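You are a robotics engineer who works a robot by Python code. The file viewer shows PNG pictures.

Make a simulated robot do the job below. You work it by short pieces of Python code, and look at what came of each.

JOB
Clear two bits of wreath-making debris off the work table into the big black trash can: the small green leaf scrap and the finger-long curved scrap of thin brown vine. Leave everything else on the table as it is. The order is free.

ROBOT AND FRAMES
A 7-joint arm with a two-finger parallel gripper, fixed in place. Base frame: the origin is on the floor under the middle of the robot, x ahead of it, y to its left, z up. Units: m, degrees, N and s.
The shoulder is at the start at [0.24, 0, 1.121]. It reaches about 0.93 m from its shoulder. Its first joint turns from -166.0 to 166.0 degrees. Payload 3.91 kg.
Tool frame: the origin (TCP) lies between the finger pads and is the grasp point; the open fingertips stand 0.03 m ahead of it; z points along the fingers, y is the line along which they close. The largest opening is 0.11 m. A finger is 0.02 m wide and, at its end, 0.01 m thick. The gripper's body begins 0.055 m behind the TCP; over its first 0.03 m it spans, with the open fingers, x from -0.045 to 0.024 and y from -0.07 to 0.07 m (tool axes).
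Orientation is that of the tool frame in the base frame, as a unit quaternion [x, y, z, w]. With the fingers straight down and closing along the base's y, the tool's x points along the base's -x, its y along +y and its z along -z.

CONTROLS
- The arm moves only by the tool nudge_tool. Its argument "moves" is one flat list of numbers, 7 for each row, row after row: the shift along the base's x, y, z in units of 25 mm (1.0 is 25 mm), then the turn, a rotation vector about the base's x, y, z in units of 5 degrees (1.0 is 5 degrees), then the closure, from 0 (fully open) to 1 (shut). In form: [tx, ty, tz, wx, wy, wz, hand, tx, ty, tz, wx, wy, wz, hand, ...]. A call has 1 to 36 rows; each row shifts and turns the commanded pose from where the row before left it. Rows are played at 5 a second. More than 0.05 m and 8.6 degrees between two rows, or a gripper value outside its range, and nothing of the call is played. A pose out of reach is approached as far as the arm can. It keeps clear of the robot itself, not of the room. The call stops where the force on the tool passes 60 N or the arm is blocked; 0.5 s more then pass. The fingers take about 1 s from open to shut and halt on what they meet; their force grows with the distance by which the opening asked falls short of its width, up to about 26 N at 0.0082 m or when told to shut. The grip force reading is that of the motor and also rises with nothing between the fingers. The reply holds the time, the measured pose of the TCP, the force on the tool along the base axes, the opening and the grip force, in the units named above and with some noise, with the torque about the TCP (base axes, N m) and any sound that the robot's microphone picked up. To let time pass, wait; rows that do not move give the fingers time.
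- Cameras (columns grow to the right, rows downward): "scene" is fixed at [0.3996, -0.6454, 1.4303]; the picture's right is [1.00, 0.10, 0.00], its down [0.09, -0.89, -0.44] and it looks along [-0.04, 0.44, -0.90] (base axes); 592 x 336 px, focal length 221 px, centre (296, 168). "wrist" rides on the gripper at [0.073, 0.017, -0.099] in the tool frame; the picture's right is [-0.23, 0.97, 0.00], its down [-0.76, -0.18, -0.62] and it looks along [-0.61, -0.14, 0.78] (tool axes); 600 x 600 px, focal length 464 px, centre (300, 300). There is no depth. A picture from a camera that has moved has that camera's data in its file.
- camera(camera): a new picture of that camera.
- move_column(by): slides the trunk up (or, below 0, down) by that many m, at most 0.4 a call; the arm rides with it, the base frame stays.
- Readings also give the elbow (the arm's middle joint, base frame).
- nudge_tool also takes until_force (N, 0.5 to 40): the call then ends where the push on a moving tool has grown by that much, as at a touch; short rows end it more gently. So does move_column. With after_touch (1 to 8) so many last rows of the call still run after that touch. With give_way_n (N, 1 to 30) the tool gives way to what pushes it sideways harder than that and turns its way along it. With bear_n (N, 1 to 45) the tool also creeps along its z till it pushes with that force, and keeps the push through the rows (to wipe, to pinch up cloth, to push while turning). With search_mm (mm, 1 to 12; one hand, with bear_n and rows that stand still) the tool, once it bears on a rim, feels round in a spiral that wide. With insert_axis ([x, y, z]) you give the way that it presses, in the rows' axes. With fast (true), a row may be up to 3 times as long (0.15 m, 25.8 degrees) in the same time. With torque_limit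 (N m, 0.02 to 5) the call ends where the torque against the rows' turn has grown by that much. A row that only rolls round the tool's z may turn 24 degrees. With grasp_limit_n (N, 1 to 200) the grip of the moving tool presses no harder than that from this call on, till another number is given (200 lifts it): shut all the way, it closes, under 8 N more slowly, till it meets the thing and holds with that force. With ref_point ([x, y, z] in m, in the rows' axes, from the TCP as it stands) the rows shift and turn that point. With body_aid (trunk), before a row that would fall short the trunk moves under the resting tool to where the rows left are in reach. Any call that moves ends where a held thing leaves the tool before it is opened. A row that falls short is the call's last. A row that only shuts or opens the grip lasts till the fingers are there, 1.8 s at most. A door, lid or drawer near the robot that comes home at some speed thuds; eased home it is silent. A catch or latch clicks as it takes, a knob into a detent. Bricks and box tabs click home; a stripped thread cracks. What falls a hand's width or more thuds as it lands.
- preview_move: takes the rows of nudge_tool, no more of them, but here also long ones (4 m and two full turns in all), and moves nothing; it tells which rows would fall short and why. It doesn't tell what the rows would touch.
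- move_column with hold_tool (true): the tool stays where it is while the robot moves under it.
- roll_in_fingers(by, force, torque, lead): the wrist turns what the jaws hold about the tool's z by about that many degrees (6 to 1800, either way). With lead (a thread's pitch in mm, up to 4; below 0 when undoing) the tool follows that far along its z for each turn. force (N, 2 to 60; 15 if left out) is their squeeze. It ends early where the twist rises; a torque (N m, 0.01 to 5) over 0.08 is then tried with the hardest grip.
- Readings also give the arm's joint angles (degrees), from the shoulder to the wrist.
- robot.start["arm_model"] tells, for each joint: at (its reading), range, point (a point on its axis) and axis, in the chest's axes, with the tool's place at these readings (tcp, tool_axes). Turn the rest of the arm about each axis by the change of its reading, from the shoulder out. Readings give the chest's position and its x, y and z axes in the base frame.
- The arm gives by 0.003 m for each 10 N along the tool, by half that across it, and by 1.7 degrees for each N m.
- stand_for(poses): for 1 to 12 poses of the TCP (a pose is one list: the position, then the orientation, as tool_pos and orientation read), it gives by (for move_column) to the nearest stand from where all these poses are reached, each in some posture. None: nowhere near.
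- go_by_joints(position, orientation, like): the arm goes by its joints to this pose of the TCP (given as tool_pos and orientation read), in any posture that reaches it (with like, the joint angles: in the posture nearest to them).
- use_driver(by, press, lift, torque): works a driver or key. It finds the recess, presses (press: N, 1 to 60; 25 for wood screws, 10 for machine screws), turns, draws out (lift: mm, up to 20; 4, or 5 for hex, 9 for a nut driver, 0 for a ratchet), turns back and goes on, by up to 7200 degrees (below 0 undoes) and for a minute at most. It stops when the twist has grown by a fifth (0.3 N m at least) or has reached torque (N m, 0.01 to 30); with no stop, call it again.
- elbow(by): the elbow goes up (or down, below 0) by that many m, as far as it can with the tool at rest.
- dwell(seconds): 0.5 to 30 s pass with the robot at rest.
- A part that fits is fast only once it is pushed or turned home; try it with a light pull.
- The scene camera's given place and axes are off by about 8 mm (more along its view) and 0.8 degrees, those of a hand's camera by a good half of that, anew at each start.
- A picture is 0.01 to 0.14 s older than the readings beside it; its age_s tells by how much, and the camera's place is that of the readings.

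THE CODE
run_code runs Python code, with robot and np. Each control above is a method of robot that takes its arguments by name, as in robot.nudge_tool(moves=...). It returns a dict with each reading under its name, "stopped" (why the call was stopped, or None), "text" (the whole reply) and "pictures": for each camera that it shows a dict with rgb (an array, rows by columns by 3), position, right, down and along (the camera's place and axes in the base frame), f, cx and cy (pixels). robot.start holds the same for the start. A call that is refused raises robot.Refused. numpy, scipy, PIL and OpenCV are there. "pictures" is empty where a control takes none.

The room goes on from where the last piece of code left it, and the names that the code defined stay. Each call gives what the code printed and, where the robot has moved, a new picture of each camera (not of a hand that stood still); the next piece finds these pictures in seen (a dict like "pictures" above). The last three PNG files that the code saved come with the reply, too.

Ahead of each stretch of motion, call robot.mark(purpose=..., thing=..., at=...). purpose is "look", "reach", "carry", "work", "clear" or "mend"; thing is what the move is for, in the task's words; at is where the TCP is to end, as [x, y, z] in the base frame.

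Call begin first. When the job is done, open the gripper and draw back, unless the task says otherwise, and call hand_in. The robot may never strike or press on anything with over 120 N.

Request:
begin()

```text
The code runs in /workdir/runs/start0.
clock: 0.0
tool_pos: [0.2757, -0.3006, 1.1186]
orientation: [0.0, 1.0, 0.0, 0.0]
ft_force: [0.1, 0.2, 0.5]
ft_torque: [-0.02, 0.0, -0.01]
finger_gap: 0.11
grip_force: 0.1
joint angles: [18.3, 97.4, 56.2, 130.7, 61.0, 109.6, 23.7]
elbow: [0.5674, -0.1393, 1.187]
trunk travel left (down, up): [-0.636, 0.046]
chest position: [0.1397, -0.0001, 1.122]
chest axes: [[1.0, 0.0, 0.0], [0.0, 1.0, 0.0], [0.0, 0.0, 1.0]]
at 0 s; pictures: scene, wrist
```

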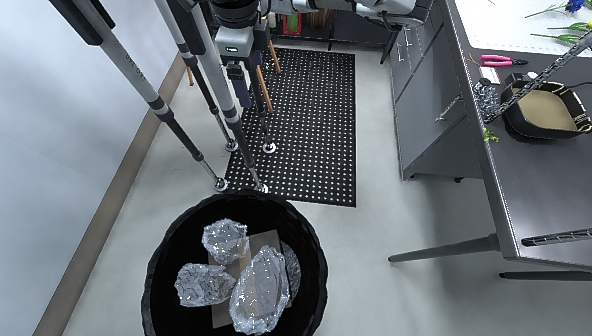

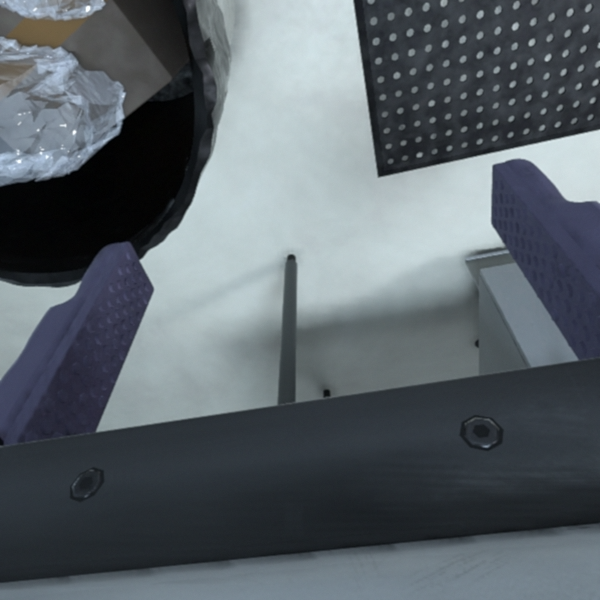

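```python
from PIL import Image
import cv2
print(robot.start.keys())
for k,v in robot.start.items():
    if k not in('pictures','text'): print(k,v)
P=robot.start['pictures']
for n,p in P.items(): print(n,{k:v for k,v in p.items() if k!='rgb'})
im=Image.fromarray(P['scene']['rgb'])
im.resize((592*3,336*3),Image.LANCZOS).save('a.png')
im.crop((440,0,592,180)).resize((152*7,180*7),Image.BICUBIC).save('b.png')
```

```text
dict_keys(['stopped', 'text', 'clock', 'tool_pos', 'orientation', 'ft_force', 'ft_torque', 'finger_gap', 'grip_force', 'joint angles', 'elbow', 'trunk travel left (down, up)', 'chest position', 'chest axes', 'pictures', 'arm_model'])
stopped None
clock 0.0
tool_pos [0.2757, -0.3006, 1.1186]
orientation [0.0, 1.0, 0.0, 0.0]
ft_force [0.1, 0.2, 0.5]
ft_torque [-0.02, 0.0, -0.01]
finger_gap 0.11
grip_force 0.1
joint angles [18.3, 97.4, 56.2, 130.7, 61.0, 109.6, 23.7]
elbow [0.5674, -0.1393, 1.187]
trunk travel left (down, up) [-0.636, 0.046]
chest position [0.1397, -0.0001, 1.122]
chest axes [[1.0, 0.0, 0.0], [0.0, 1.0, 0.0], [0.0, 0.0, 1.0]]
arm_model {'at': [18.32, 97.38, 56.15, 130.65, 60.95, 109.58, 23.68], 'range': [[-164.0, 164.0], [-66.0, 124.0], [-147.0, 147.0], [2.0, 147.0], [-164.0, 164.0], [-115.0, 115.0], [-172.0, 172.0]], 'point': [[0.1, 0.0, 0.1], [0.1, 0.0, 0.0], [0.2017, -0.0337, 0.0139], [0.4273, -0.1392, 0.0657], [0.3456, -0.2087, 0.1205], [0.1343, -0.3013, 0.2026], [0.1343, -0.3013, 0.1326]], 'axis': [[0.0, 0.0, -1.0], [-0.3143, -0.9493, 0.0], [0.9415, -0.3117, 0.1285], [-0.0738, -0.5623, -0.8237], [-0.8629, -0.3781, 0.3354], [0.4013, -0.916, -0.0002], [-0.0003, 0.0001, -1.0]], 'slides': [False, False, False, False, False, False, False], 'tcp': [0.1343, -0.3013, -0.0024], 'tool_axes': [[-1.0, 0.0004, 0.0003], [0.0004, 1.0, 0.0001], [-0.0003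, 0.0001, -1.0]]}
scene {'position': array([ 0.3996, -0.6454,  1.4303]), 'right': array([0.9951, 0.0991, 0.    ]), 'down': array([ 0.0888, -0.8913, -0.4446]), 'along': array([-0.0441,  0.4424, -0.8957]), 'f': 221.1, 'cx': 296.0, 'cy': 168.0, 'age_s': 0.106}
wrist {'position': array([ 0.2004, -0.2852,  1.2175]), 'right': array([ 2.280e-01,  9.737e-01, -4.000e-04]), 'down': array([ 0.7621, -0.1782,  0.6225]), 'along': array([ 0.606 , -0.1423, -0.7826]), 'f': 464.1, 'cx': 300.0, 'cy': 300.0, 'age_s': 0.116}
at 0 s; pictures: a.png, b.png
```

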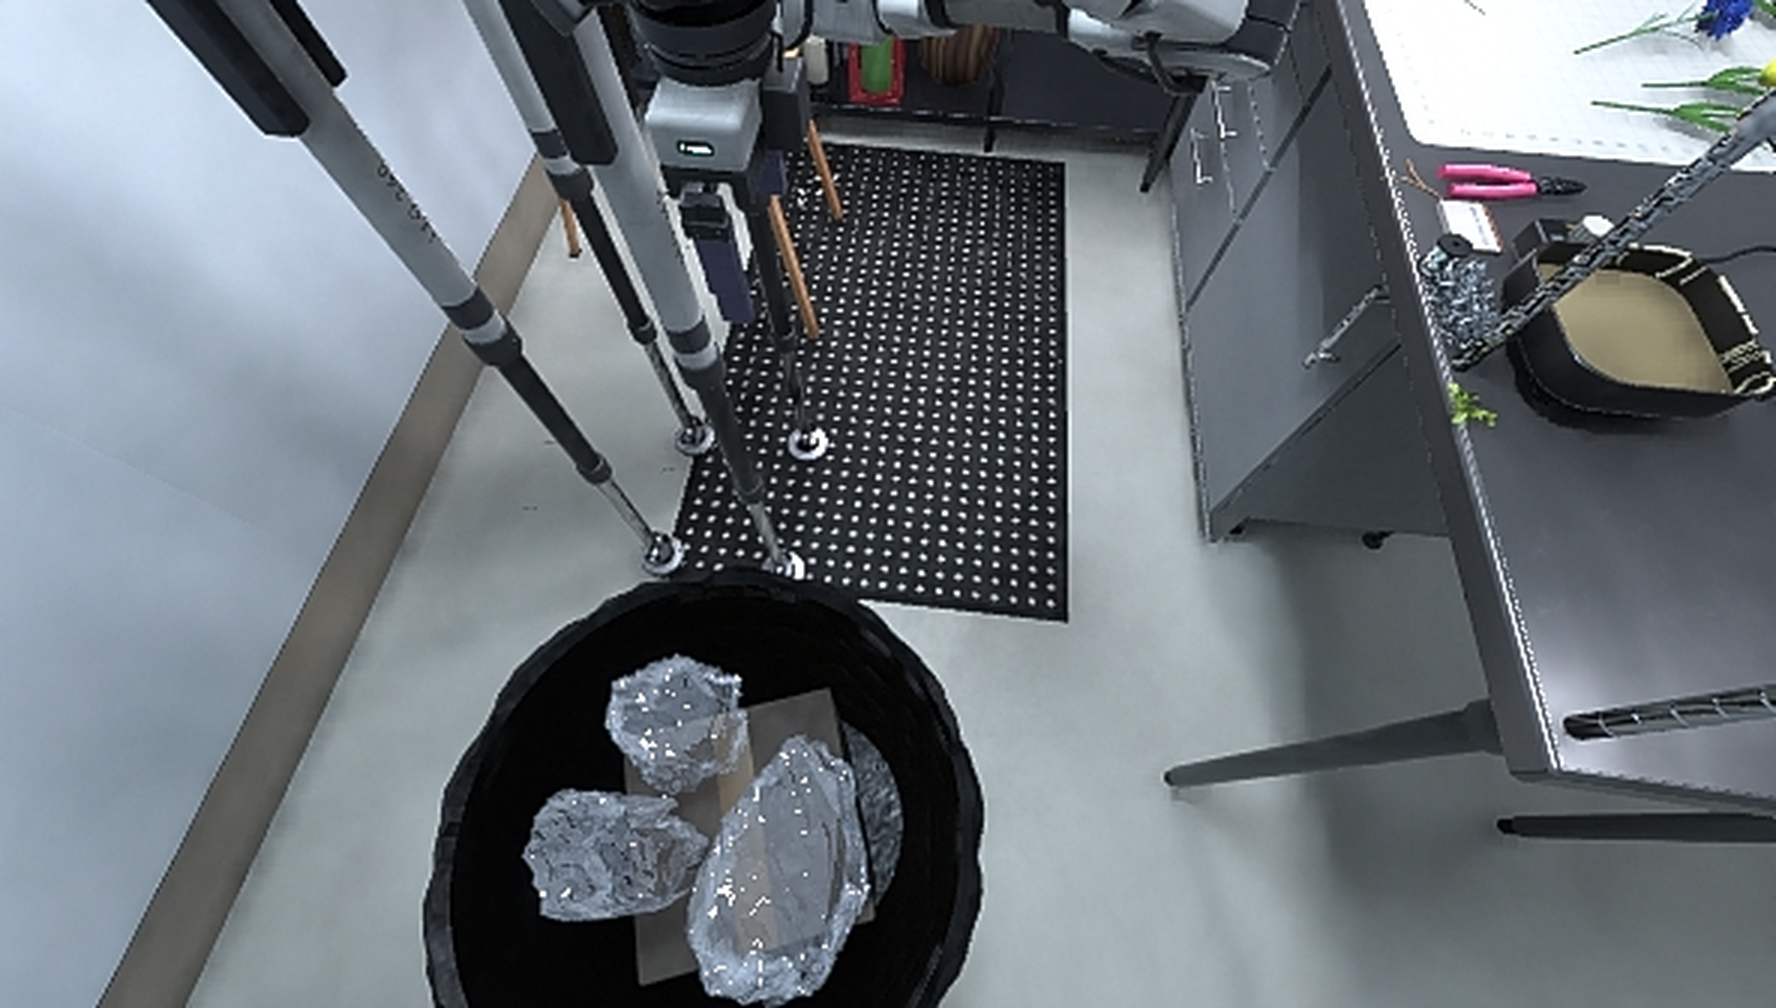

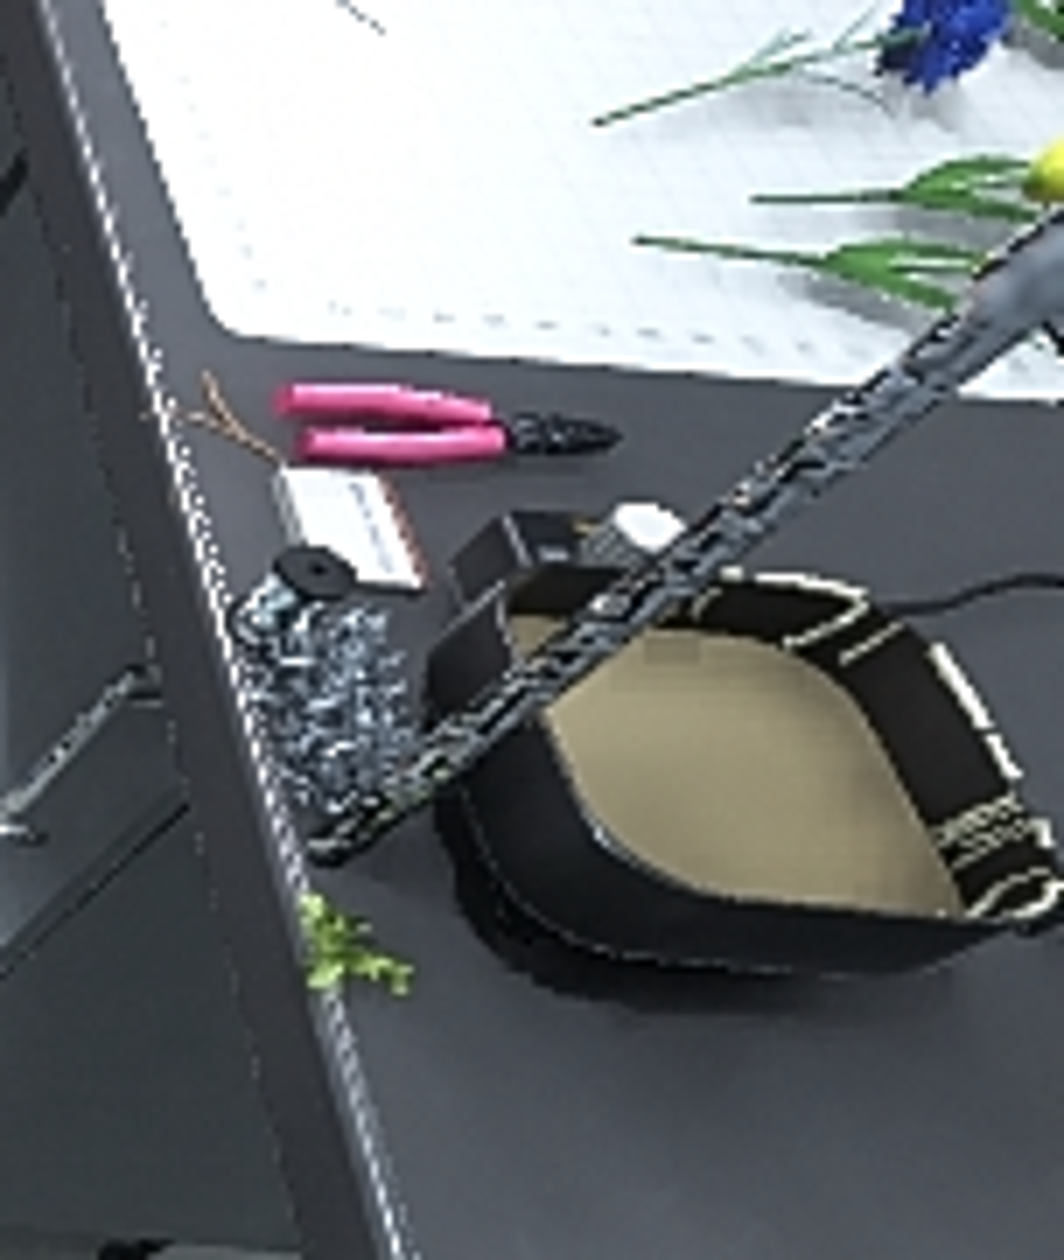

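```python
def ray(p,u,v):
    d=np.array(p['along'])+np.array(p['right'])*(u-p['cx'])/p['f']+np.array(p['down'])*(v-p['cy'])/p['f']
    return np.array(p['position']),d/np.linalg.norm(d)
def onz(p,u,v,z):
    o,d=ray(p,u,v); return o+d*(z-o[2])/d[2]
def proj(p,X):
    d=np.array(X)-p['position']; z=d@p['along']
    return np.array([p['cx']+p['f']*(d@p['right'])/z,p['cy']+p['f']*(d@p['down'])/z])
def tri(obs):
    A=np.zeros((3,3));b=np.zeros(3)
    for p,u,v in obs:
        o,d=ray(p,u,v);M=np.eye(3)-np.outer(d,d);A+=M;b+=M@o
    X=np.linalg.solve(A,b)
    return X,[np.round(proj(p,X)-(u,v),1) for p,u,v in obs]
np.set_printoptions(precision=4,suppress=True)
S=P['scene'];W0=P['wrist']
print('legfoot',onz(S,390,259,0),onz(W0,291,257,0))
print('mat corner',onz(S,356,207,0),onz(W0,379,177,0))
print('cab corner',onz(S,403,180,0),onz(W0,466,257,0))
for z in (0.7,0.75,0.8,0.85,0.9,0.95):
    print(z,'leaf',onz(S,489,135,z),'vine',onz(S,472,60,z),'corner',onz(S,520,257,z),'edge',onz(S,447,0,z),'legtop',onz(S,497,241,z-0.04),'post',onz(S,486,121,z),onz(S,524,242,z))
for z in (0.5,0.6,0.7,0.8):
    print(z,[onz(S,u,v,z) for u,v in [(142,305),(328,275),(245,189)]])
ims=[robot.camera(camera='scene')['pictures']['scene']['rgb'].astype(float) for i in range(8)]
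avg=np.mean(ims,0)
print(np.std(ims,0).mean())
im=Image.fromarray(np.clip(255*(avg/255)**0.7,0,255).astype(np.uint8))
im.crop((450,35,530,155)).resize((80*10,120*10),Image.LANCZOS).save('b.png')
im.crop((380,0,592,336)).resize((212*4,336*4),Image.LANCZOS).save('a.png')
```

```text
legfoot [ 0.9506 -0.4893 -0.    ] [ 0.9697 -0.4948  0.    ]
mat corner [ 0.7543 -0.1872  0.    ] [ 0.7693 -0.1944  0.    ]
cab corner [1.0873 0.0419 0.    ] [1.0942 0.0371 0.    ]
0.7 leaf [ 1.114  -0.0625  0.7   ] vine [1.158  0.3842 0.7   ] corner [ 1.079  -0.5203  0.7   ] edge [1.1432 0.9089 0.7   ] legtop [ 1.0571 -0.4694  0.66  ] post [1.1217 0.0082 0.7   ] [ 1.107  -0.4732  0.7   ]
0.75 leaf [ 1.0651 -0.1024  0.75  ] vine [1.1061 0.3138 0.75  ] corner [ 1.0325 -0.5289  0.75  ] edge [1.0923 0.8025 0.75  ] legtop [ 1.0144 -0.4808  0.71  ] post [ 1.0722 -0.0366  0.75  ] [ 1.0586 -0.485   0.75  ]
0.8 leaf [ 1.0162 -0.1423  0.8   ] vine [1.0542 0.2433 0.8   ] corner [ 0.986  -0.5375  0.8   ] edge [1.0414 0.6961 0.8   ] legtop [ 0.9718 -0.4922  0.76  ] post [ 1.0228 -0.0813  0.8   ] [ 1.0102 -0.4968  0.8   ]
0.85 leaf [ 0.9673 -0.1822  0.85  ] vine [1.0022 0.1728 0.85  ] corner [ 0.9395 -0.546   0.85  ] edge [0.9905 0.5896 0.85  ] legtop [ 0.9291 -0.5037  0.81  ] post [ 0.9734 -0.1261  0.85  ] [ 0.9617 -0.5086  0.85  ]
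0.9 leaf [ 0.9183 -0.2221  0.9   ] vine [0.9503 0.1023 0.9   ] corner [ 0.893  -0.5546  0.9   ] edge [0.9396 0.4832 0.9   ] legtop [ 0.8864 -0.5151  0.86  ] post [ 0.9239 -0.1708  0.9   ] [ 0.9133 -0.5204  0.9   ]
0.95 leaf [ 0.8694 -0.2621  0.95  ] vine [0.8984 0.0318 0.95  ] corner [ 0.8464 -0.5632  0.95  ] edge [0.8886 0.3768 0.95  ] legtop [ 0.8437 -0.5265  0.91  ] post [ 0.8745 -0.2156  0.95  ] [ 0.8649 -0.5322  0.95  ]
0.5 [array([-0.1423, -0.7875,  0.5   ]), array([ 0.5193, -0.6241,  0.5   ]), array([ 0.1366, -0.3132,  0.5   ])]
0.6 [array([-0.084 , -0.7722,  0.6   ]), array([ 0.5064, -0.6264,  0.6   ]), array([ 0.1648, -0.3489,  0.6   ])]
0.7 [array([-0.0258, -0.757 ,  0.7   ]), array([ 0.4935, -0.6287,  0.7   ]), array([ 0.1931, -0.3846,  0.7   ])]
0.8 [array([ 0.0325, -0.7417,  0.8   ]), array([ 0.4807, -0.631 ,  0.8   ]), array([ 0.2214, -0.4204,  0.8   ])]
0.6832913934592716
at 0 s; pictures: b.png, a.png
```

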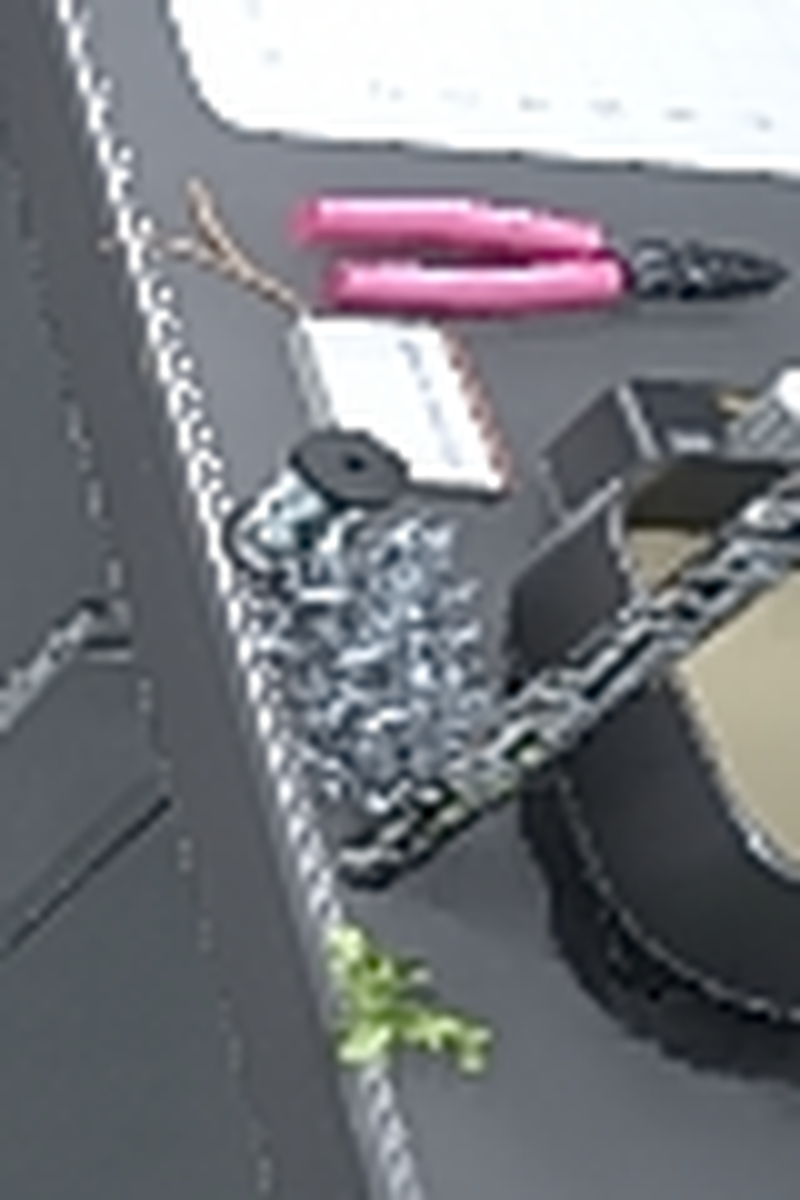

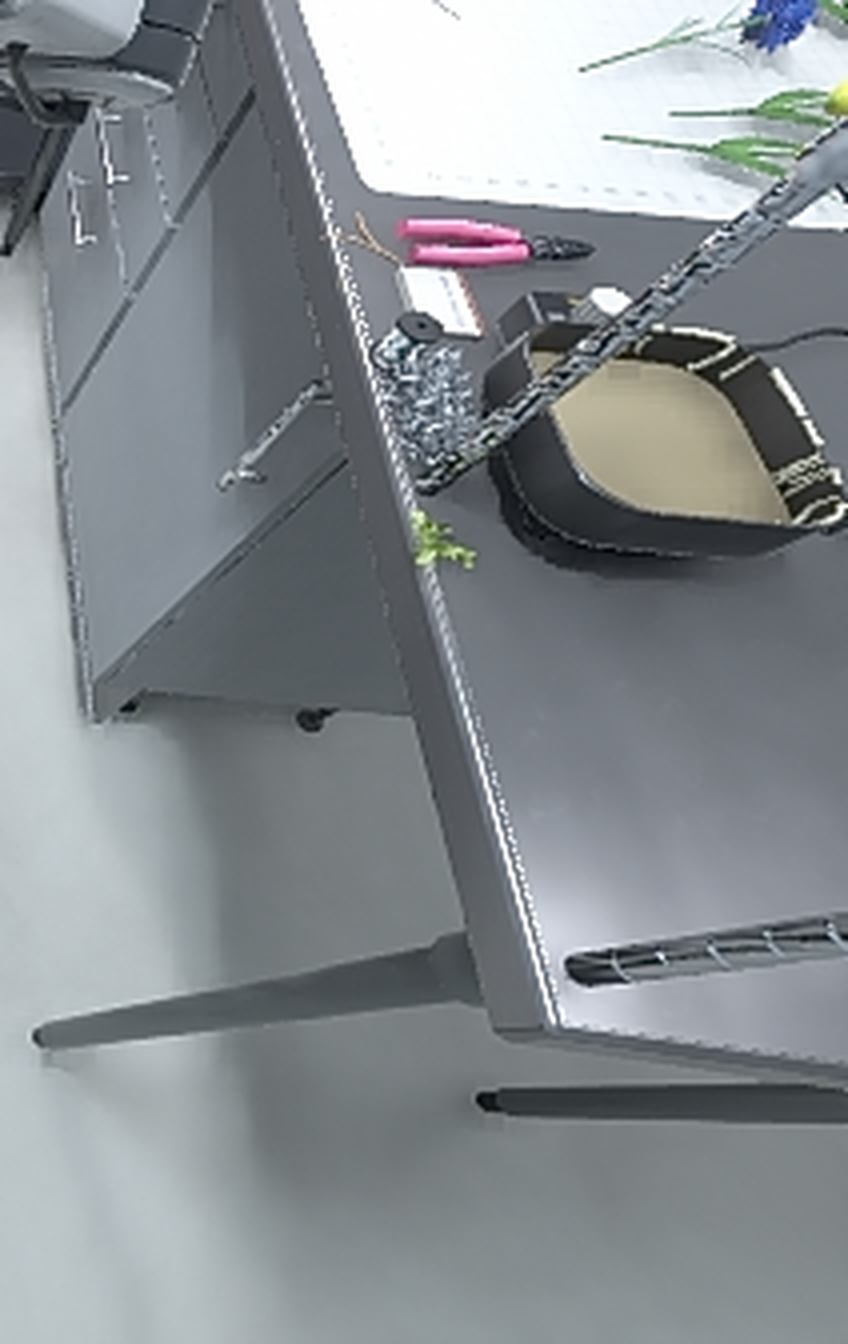

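```python
from scipy.spatial.transform import Rotation as Ro, Slerp
from scipy.interpolate import CubicSpline, PchipInterpolator
for z in (0.9,1.0,1.1,1.15,1.2,1.25): print(z,proj(S,[0.924,-0.171,z]),proj(S,[0.913,-0.52,z]))
for n,(u,v) in dict(v1=(469.5,53.5),v2=(479.5,65.5),v3=(460.5,59.5),fork=(472,60),pl=(480,58),box=(479,70),l1=(484.5,128.5),l2=(485,140.5),l3=(498,140)).items(): print(n,onz(S,u,v,0.9))
R0=Ro.from_quat([0,1,0,0])
def ori(tilt=0,yaw=0,roll=0,side=0):
    return Ro.from_euler('z',yaw,degrees=True)*Ro.from_euler('x',side,degrees=True)*Ro.from_euler('y',-tilt,degrees=True)*R0*Ro.from_euler('z',roll,degrees=True)
cur=dict(p=np.array(robot.start['tool_pos']),R=Ro.from_quat(robot.start['orientation']),h=0.0)
def plan(wps,step=0.04,rstep=7.0,ease=True,start=None):
    s0=start or cur
    ps=[s0['p']]+[np.array(w[0],float) for w in wps]; Rs=[s0['R']]+[w[1] for w in wps]; hs=[s0['h']]+[w[2] for w in wps]
    t=[0]
    for i in range(1,len(ps)):
        t.append(t[-1]+max(np.linalg.norm(ps[i]-ps[i-1])/step,np.degrees((Rs[i]*Rs[i-1].inv()).magnitude())/rstep,1e-3))
    t=np.array(t); f=PchipInterpolator(t,np.array(ps)); sl=Slerp(t,Ro.concatenate(Rs))
    n=max(1,int(np.ceil(t[-1])))
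    while True:
        w=np.ones(n+(2 if ease and n>2 else 0))
        if ease and n>2: w[0]=w[-1]=0.35; w[1]=w[-2]=0.7
        tt=np.clip(np.concatenate([[0],np.cumsum(w)/w.sum()*t[-1]]),0,t[-1])
        pp=f(tt);RR=sl(tt);hh=np.interp(tt,t,hs)
        rows=[np.concatenate([(pp[i]-pp[i-1])/0.025,np.degrees((RR[i]*RR[i-1].inv()).as_rotvec())/5,[hh[i]]]) for i in range(1,len(tt))]
        rows=np.array(rows)
        if np.linalg.norm(rows[:,:3],axis=1).max()<1.98 and np.linalg.norm(rows[:,3:6],axis=1).max()<1.7: break
        n+=1
    return rows,dict(p=ps[-1],R=Rs[-1],h=hs[-1])
def flat(rows): return [float(x) for x in np.array(rows).ravel()]
def go(wps,step=0.04,rstep=7.0,ease=True,**kw):
    global last
    rows,end=plan(wps,step,rstep,ease)
    r=robot.nudge_tool(moves=flat(rows),**kw); last=r
    cur.update(end)
    if r['stopped']: cur.update(p=np.array(r['tool_pos']),R=Ro.from_quat(r['orientation']))
    print(r['text']); return r
def prev(wps,**k):
    rows,end=plan(wps,**k); print(len(rows),robot.preview_move(moves=flat(rows))['text'])
prev([([0.62,-0.28,1.12],ori(35),0.4)])
prev([([0.62,-0.28,1.12],ori(35),0.4),([0.9,-0.23,0.93],ori(40,20),0.4)])
prev([([0.62,-0.28,1.12],ori(35),0.4),([0.95,0.1,0.93],ori(20,0,70),0.4)])
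prev([([0.62,-0.28,1.12],ori(35),0.4),([0.95,0.1,0.93],ori(20,0,-80),0.4)])
```

```text
0.9 [486.062  121.0579] [523.8423 241.838 ]
1.0 [515.8152  96.5289] [572.635  234.1479]
1.1 [556.6128  62.8948] [648.0207 222.2666]
1.15 [583.2716  40.917 ] [703.5515 213.5145]
1.2 [616.0057  13.9305] [779.8835 201.4839]
1.25 [657.1593 -19.9971] [891.3982 183.9084]
v1 [0.9501 0.1369 0.9   ]
v2 [0.9691 0.0758 0.9   ]
v3 [0.9105 0.1009 0.9   ]
fork [0.9503 0.1023 0.9   ]
pl [0.9813 0.1159 0.9   ]
box [0.9614 0.0525 0.9   ]
l1 [ 0.9118 -0.1997  0.9   ]
l2 [ 0.9016 -0.2428  0.9   ]
l3 [ 0.939  -0.2374  0.9   ]
11 every row is in reach
20 every row is in reach
25 would fall short: row 20, 21, 22, 23, 24, 25 (row 20: joint 7 at its end (1 is at the shoulder); short by 0.02 m and 2.0 degrees; another posture of the arm reaches the last pose; with body_aid the robot looks for a place from which the rows are in reach)
25 every row is in reach
at 0 s; pictures: scene, wrist
```

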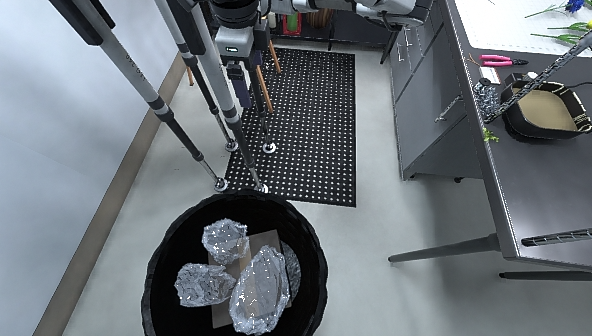

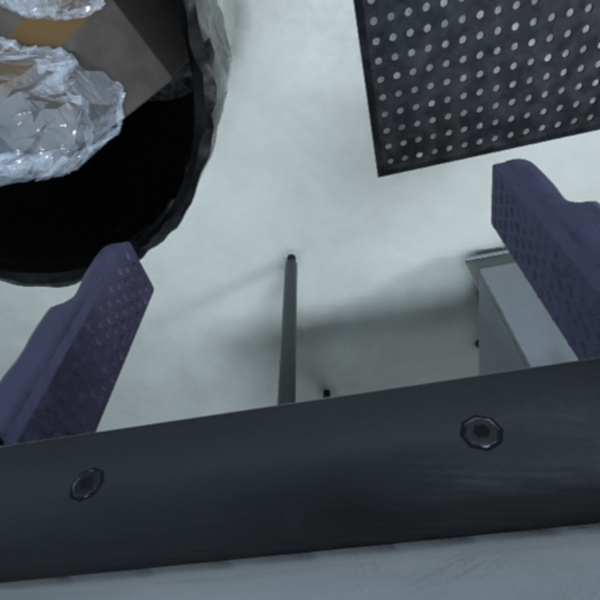

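```python
robot.mark(purpose='reach',thing='small green leaf scrap',at=[0.68,-0.27,1.125])
r=go([([0.68,-0.27,1.125],ori(45,12),0.3)])
print(r['pictures'].keys())
```

```text
clock: 3.1
tool_pos: [0.6763, -0.2697, 1.1246]
orientation: [-0.097, 0.919, 0.041, 0.381]
ft_force: [-0.5, 0.5, 0.7]
ft_torque: [0.02, -0.03, -0.02]
finger_gap: 0.0773
grip_force: 0.0
joint angles: [-16.8, 115.8, 82.5, 115.0, 105.8, 101.4, 71.9]
elbow: [0.5569, 0.0617, 1.2799]
joints allow a turn about the tool's z of: [100.0, -250.0]
trunk travel left (down, up): [-0.636, 0.046]
chest position: [0.1396, -0.0, 1.1221]
chest axes: [[1.0, 0.0, 0.0001], [0.0, 1.0, -0.0001], [-0.0001, 0.0001, 1.0]]
dict_keys([])
at 3 s; pictures: scene, wrist
```

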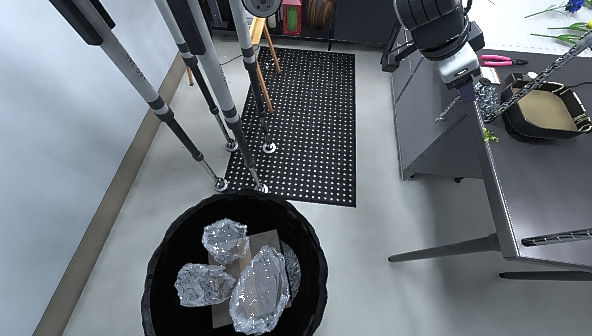

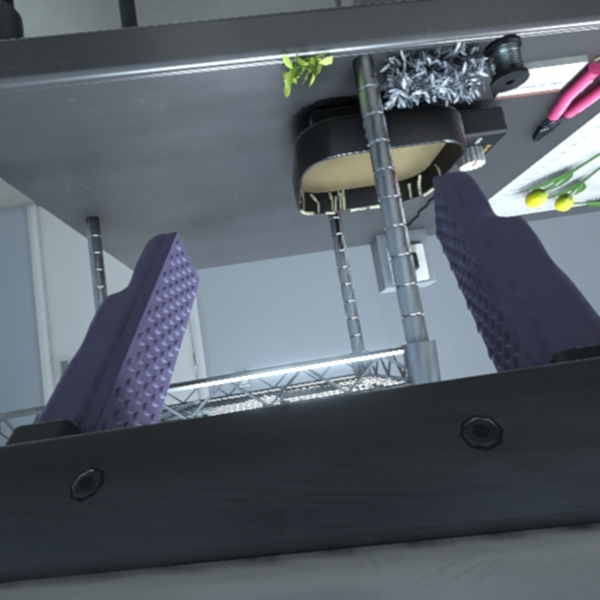

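```python
W1=seen['wrist'];S1=seen['scene']
print({k:v for k,v in W1.items() if k!='rgb'})
def crop(p,box,k,name,g=1.0,rot=False):
    a=p['rgb'] if isinstance(p,dict) else p
    a=np.clip(255*(a/255.)**g,0,255).astype(np.uint8)
    im=Image.fromarray(a).crop(box).resize(((box[2]-box[0])*k,(box[3]-box[1])*k),Image.BICUBIC)
    if rot: im=im.rotate(180)
    im.save(name)
crop(W1,(260,30,400,130),8,'a.png')
crop(W1,(0,0,600,450),2,'b.png',rot=True)
crop(S1,(370,0,530,150),7,'c.png',g=0.7)
print('post foot',tri([(W1,363,60),(S,486,121.5)]))
print('leaf tip',tri([(W1,287,94),(S,497.5,140.5)]))
print('spool top',tri([(W1,510,81),(S,485.2,81.4)]))
print('plier tip',tri([(W1,533,139),(S,528.7,62.3)]))
print('knob',tri([(W1,475,165),(S,532.5,74.5)]))
print('sleeve bottom',tri([(W1,421,344),(S,580,42)]))
```

```text
{'position': array([ 0.5552, -0.2789,  1.1431]), 'right': array([-0.0487,  0.9854,  0.1634]), 'down': array([ 0.1331, -0.1557,  0.9788]), 'along': array([ 0.9899,  0.0694, -0.1236]), 'f': 464.1, 'cx': 300.0, 'cy': 300.0, 'age_s': 0.135}
post foot (array([ 0.936 , -0.1612,  0.8888]), [array([-0.8, -1.3]), array([ 0.4, -0.3])])
leaf tip (array([ 0.9405, -0.2357,  0.904 ]), [array([-4.1, -6.4]), array([ 2.1, -1.7])])
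spool top (array([ 0.9454, -0.0257,  0.9216]), [array([-0.9, -0.9]), array([ 0.2, -0.4])])
plier tip (array([1.1602, 0.1264, 0.8908]), [array([-1.3, -0.8]), array([ 0.2, -0.6])])
knob (array([ 1.0698, -0.0125,  0.9498]), [array([-1.9, -1.5]), array([ 0.4, -1. ])])
sleeve bottom (array([ 0.9263, -0.1638,  1.1458]), [array([-2.5, -1.7]), array([ 0.4, -1.3])])
at 3 s; pictures: a.png, b.png, c.png
```

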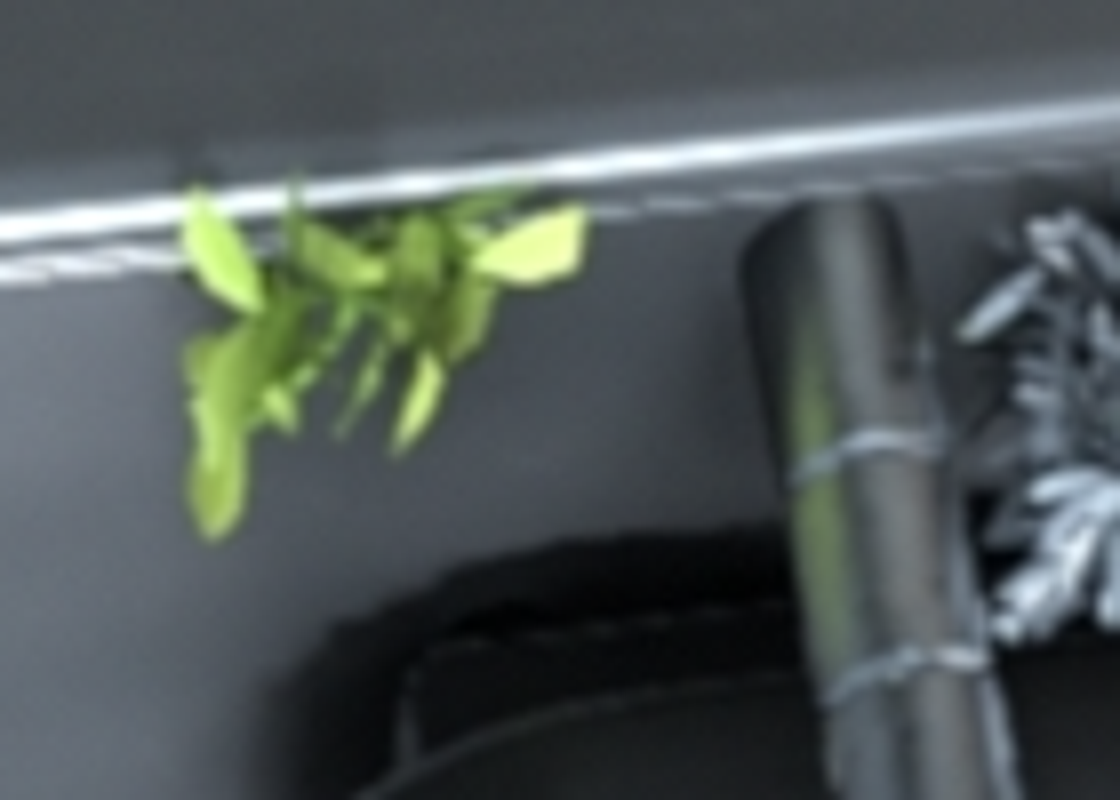

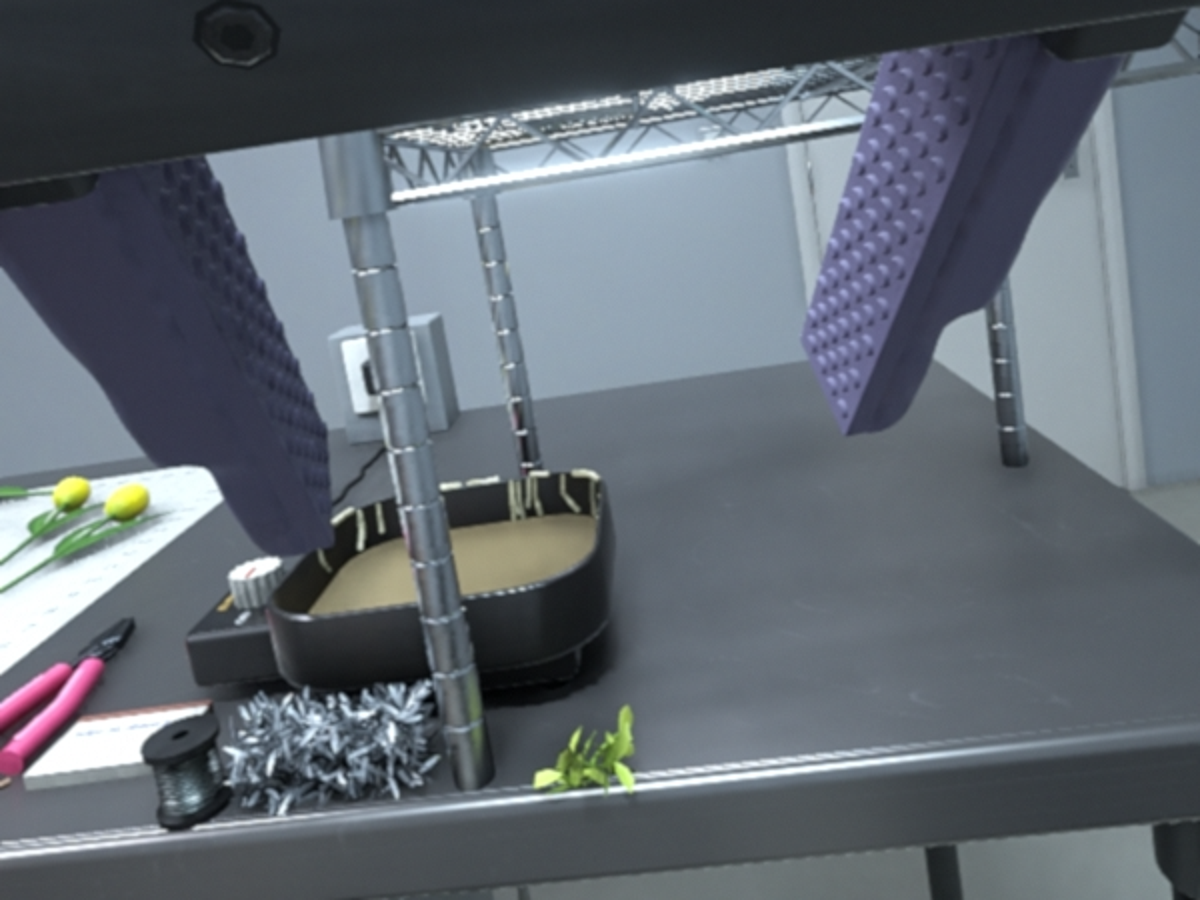

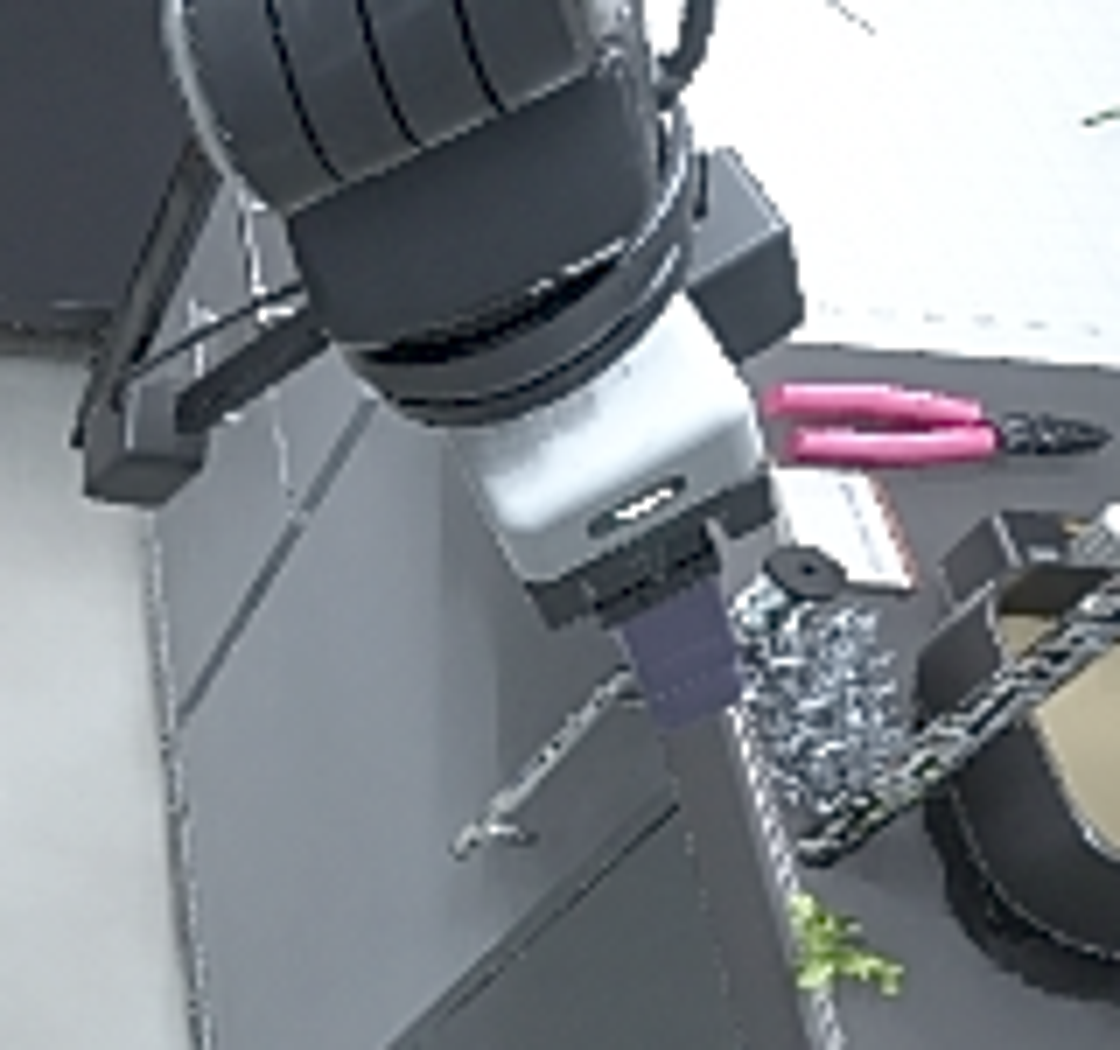

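```python
for n,(u,v) in dict(a=(284,54),b=(333,57),c=(310,64),e1=(260,59),e2=(400,44)).items(): print(n,onz(W1,u,v,0.885),onz(W1,u,v,0.893))
Rg=ori(42,14)
tip=np.array([0.932,-0.216,0.896]); z=Rg.apply([0,0,1])
pre=tip-z*0.11; print(pre)
robot.mark(purpose='reach',thing='small green leaf scrap',at=list(pre))
r=go([(pre,Rg,0.38)],step=0.035)
```

```text
a [ 0.922  -0.2319  0.885 ] [ 0.9106 -0.2334  0.893 ]
b [ 0.9341 -0.1876  0.885 ] [ 0.9224 -0.1904  0.893 ]
c [ 0.94  -0.208  0.885] [ 0.9281 -0.2102  0.893 ]
e1 [ 0.9248 -0.2528  0.885 ] [ 0.9133 -0.2536  0.893 ]
e2 [ 0.9274 -0.1279  0.885 ] [ 0.9158 -0.1326  0.893 ]
[ 0.8606 -0.2338  0.9777]
clock: 5.5
tool_pos: [0.8575, -0.235, 0.9793]
orientation: [-0.111, 0.926, 0.043, 0.357]
ft_force: [0.2, -0.2, -0.9]
ft_torque: [0.02, 0.01, 0.02]
finger_gap: 0.0683
grip_force: 0.1
joint angles: [-16.0, 101.9, 100.3, 91.6, 121.1, 80.5, 85.1]
elbow: [0.5879, 0.066, 1.189]
joints allow a turn about the tool's z of: [90.0, -280.0]
trunk travel left (down, up): [-0.636, 0.046]
chest position: [0.139, -0.0006, 1.1203]
chest axes: [[1.0, 0.0, 0.0], [0.0, 1.0, 0.0], [0.0, 0.0, 1.0]]
at 6 s; pictures: scene, wrist
```

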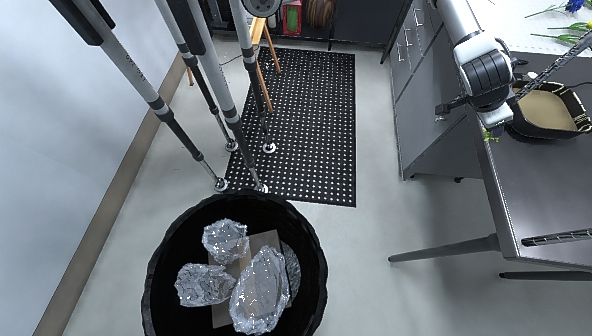

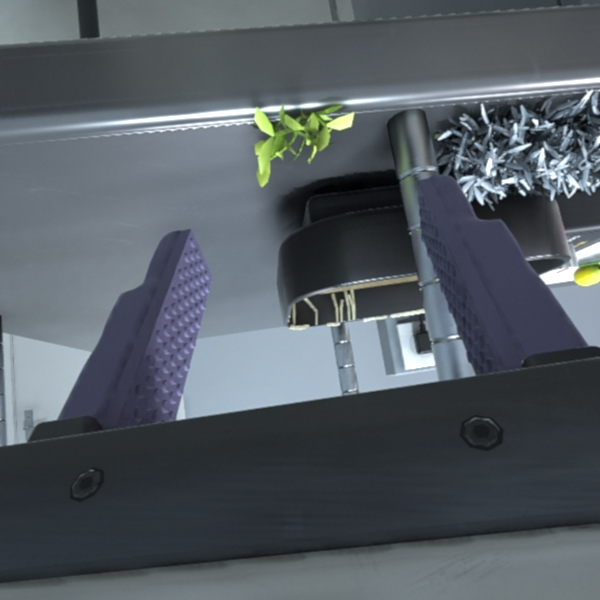

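```python
W2=robot.camera(camera='wrist')['pictures']['wrist'];S2=seen['scene']
print({k:v for k,v in W2.items() if k!='rgb'}); print(seen['wrist']['position'])
crop(W2,(235,85,445,205),6,'a.png')
crop(S2,(420,20,560,160),7,'c.png',g=0.7)
```

```text
{'position': array([ 0.7364, -0.247 ,  1.0028]), 'right': array([-0.0689,  0.9855,  0.155 ]), 'down': array([ 0.1826, -0.1402,  0.9731]), 'along': array([ 0.9808,  0.0954, -0.1703]), 'f': 464.1, 'cx': 300.0, 'cy': 300.0, 'age_s': 0.13}
[ 0.7364 -0.247   1.0028]
at 6 s; pictures: a.png, c.png
```

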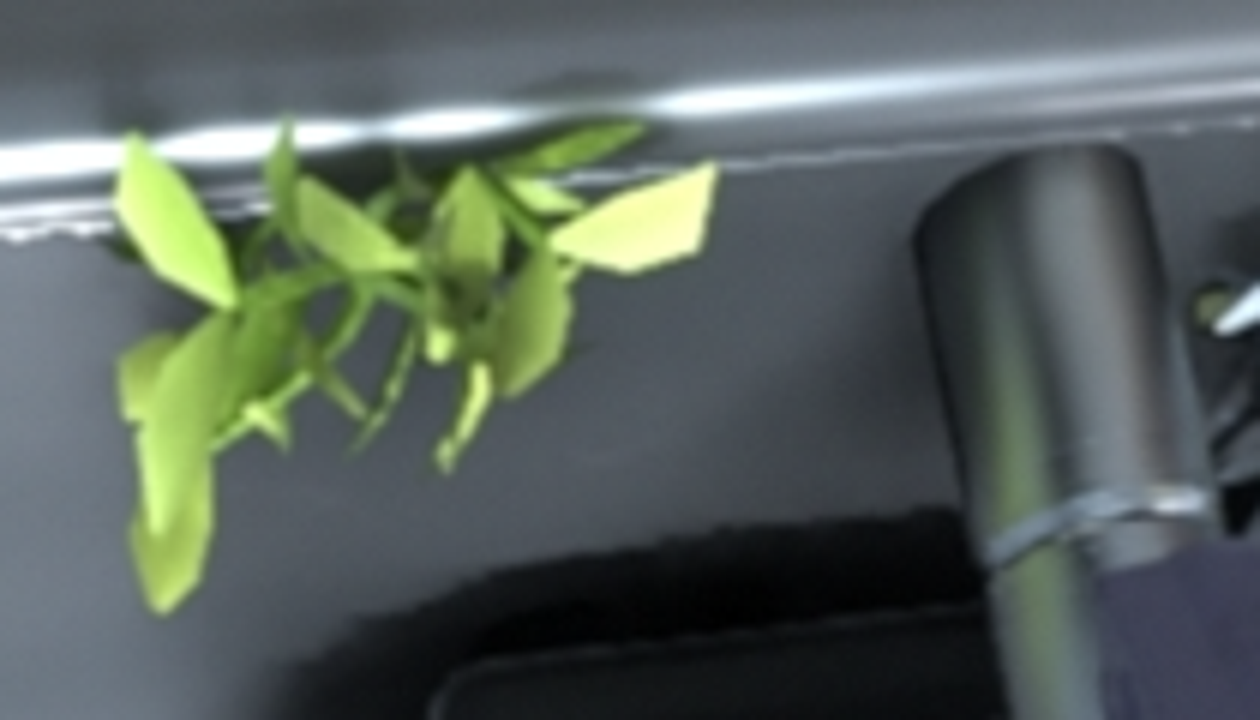

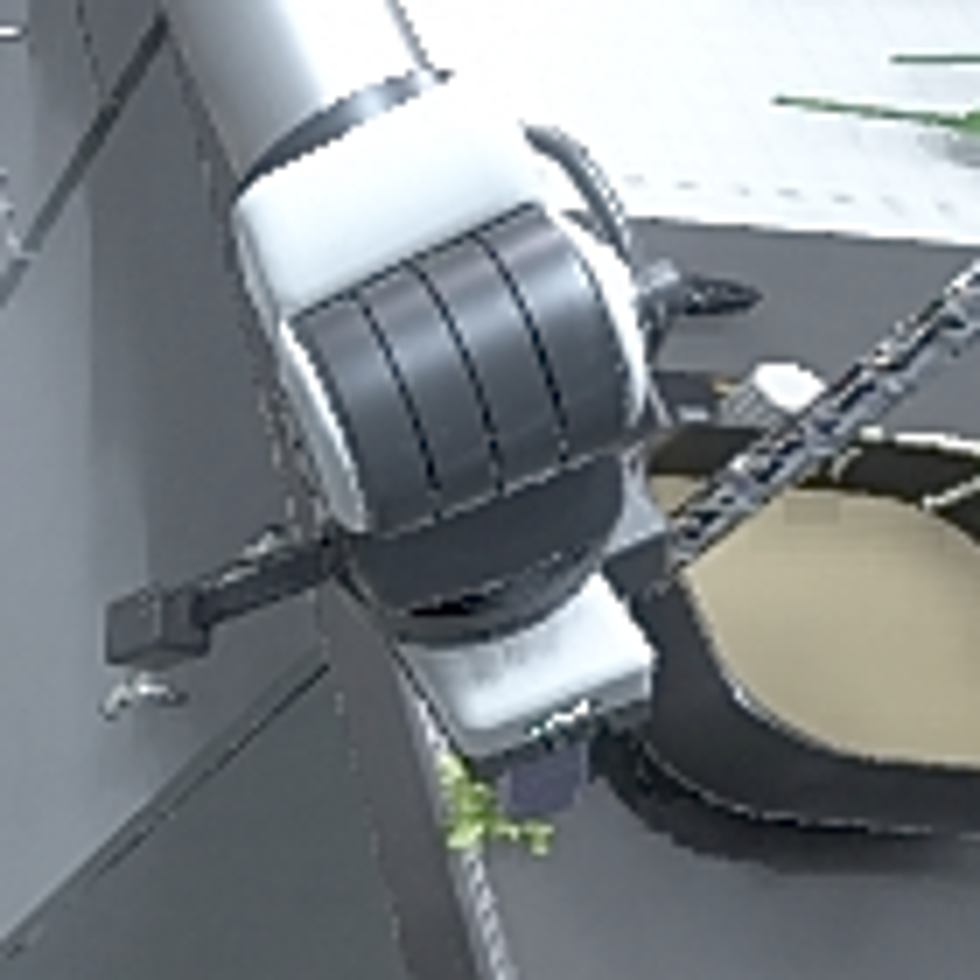

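```python
def rel(p,pos,q):
    R=Ro.from_quat(q).as_matrix()
    return dict(position=R.T@(p['position']-np.array(pos)),right=R.T@p['right'],down=R.T@p['down'],along=R.T@p['along'],f=p['f'],cx=p['cx'],cy=p['cy'])
WT=rel(W0,robot.start['tool_pos'],robot.start['orientation']);print(WT)
print(rel(W2,r['tool_pos'],r['orientation']))
for g in (0.11,0.0773,0.0683):
    print(g,[np.round(proj(WT,[x,s*g/2,0.03])) for s in (-1,1) for x in (0.01,-0.01)])
ims=[]
for W,bs in ((W0,[(100,220),(460,145)]),(W1,[(140,210),(405,155)]),(W2,[(150,210),(390,160)])):
    ims.append(np.vstack([cv2.resize(W['rgb'][y:y+100,x:x+100],None,fx=5,fy=5,interpolation=cv2.INTER_CUBIC) for x,y in bs]))
Image.fromarray(np.hstack(ims)).save('a.png')
crop(W1,(280,20,600,240),5,'b.png',g=0.8)
crop(W2,(270,80,600,400),4,'c.png',g=0.8)
```

```text
{'position': array([ 0.0753,  0.0154, -0.0989]), 'right': array([-0.228 ,  0.9737,  0.0004]), 'down': array([-0.7621, -0.1782, -0.6225]), 'along': array([-0.606 , -0.1423,  0.7826]), 'f': 464.1, 'cx': 300.0, 'cy': 300.0}
{'position': array([ 0.0735,  0.017 , -0.0983]), 'right': array([-0.2269,  0.9739, -0.0031]), 'down': array([-0.7602, -0.179 , -0.6244]), 'along': array([-0.6088, -0.1393,  0.7811]), 'f': 464.1, 'cx': 300.0, 'cy': 300.0}
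0.11 [array([135., 245.]), array([160., 292.]), array([484., 171.]), array([483., 230.])]
0.0773 [array([182., 235.]), array([204., 284.]), array([427., 183.]), array([431., 240.])]
0.0683 [array([195., 232.]), array([216., 281.]), array([412., 186.]), array([417., 242.])]
at 6 s; pictures: a.png, b.png, c.png
```

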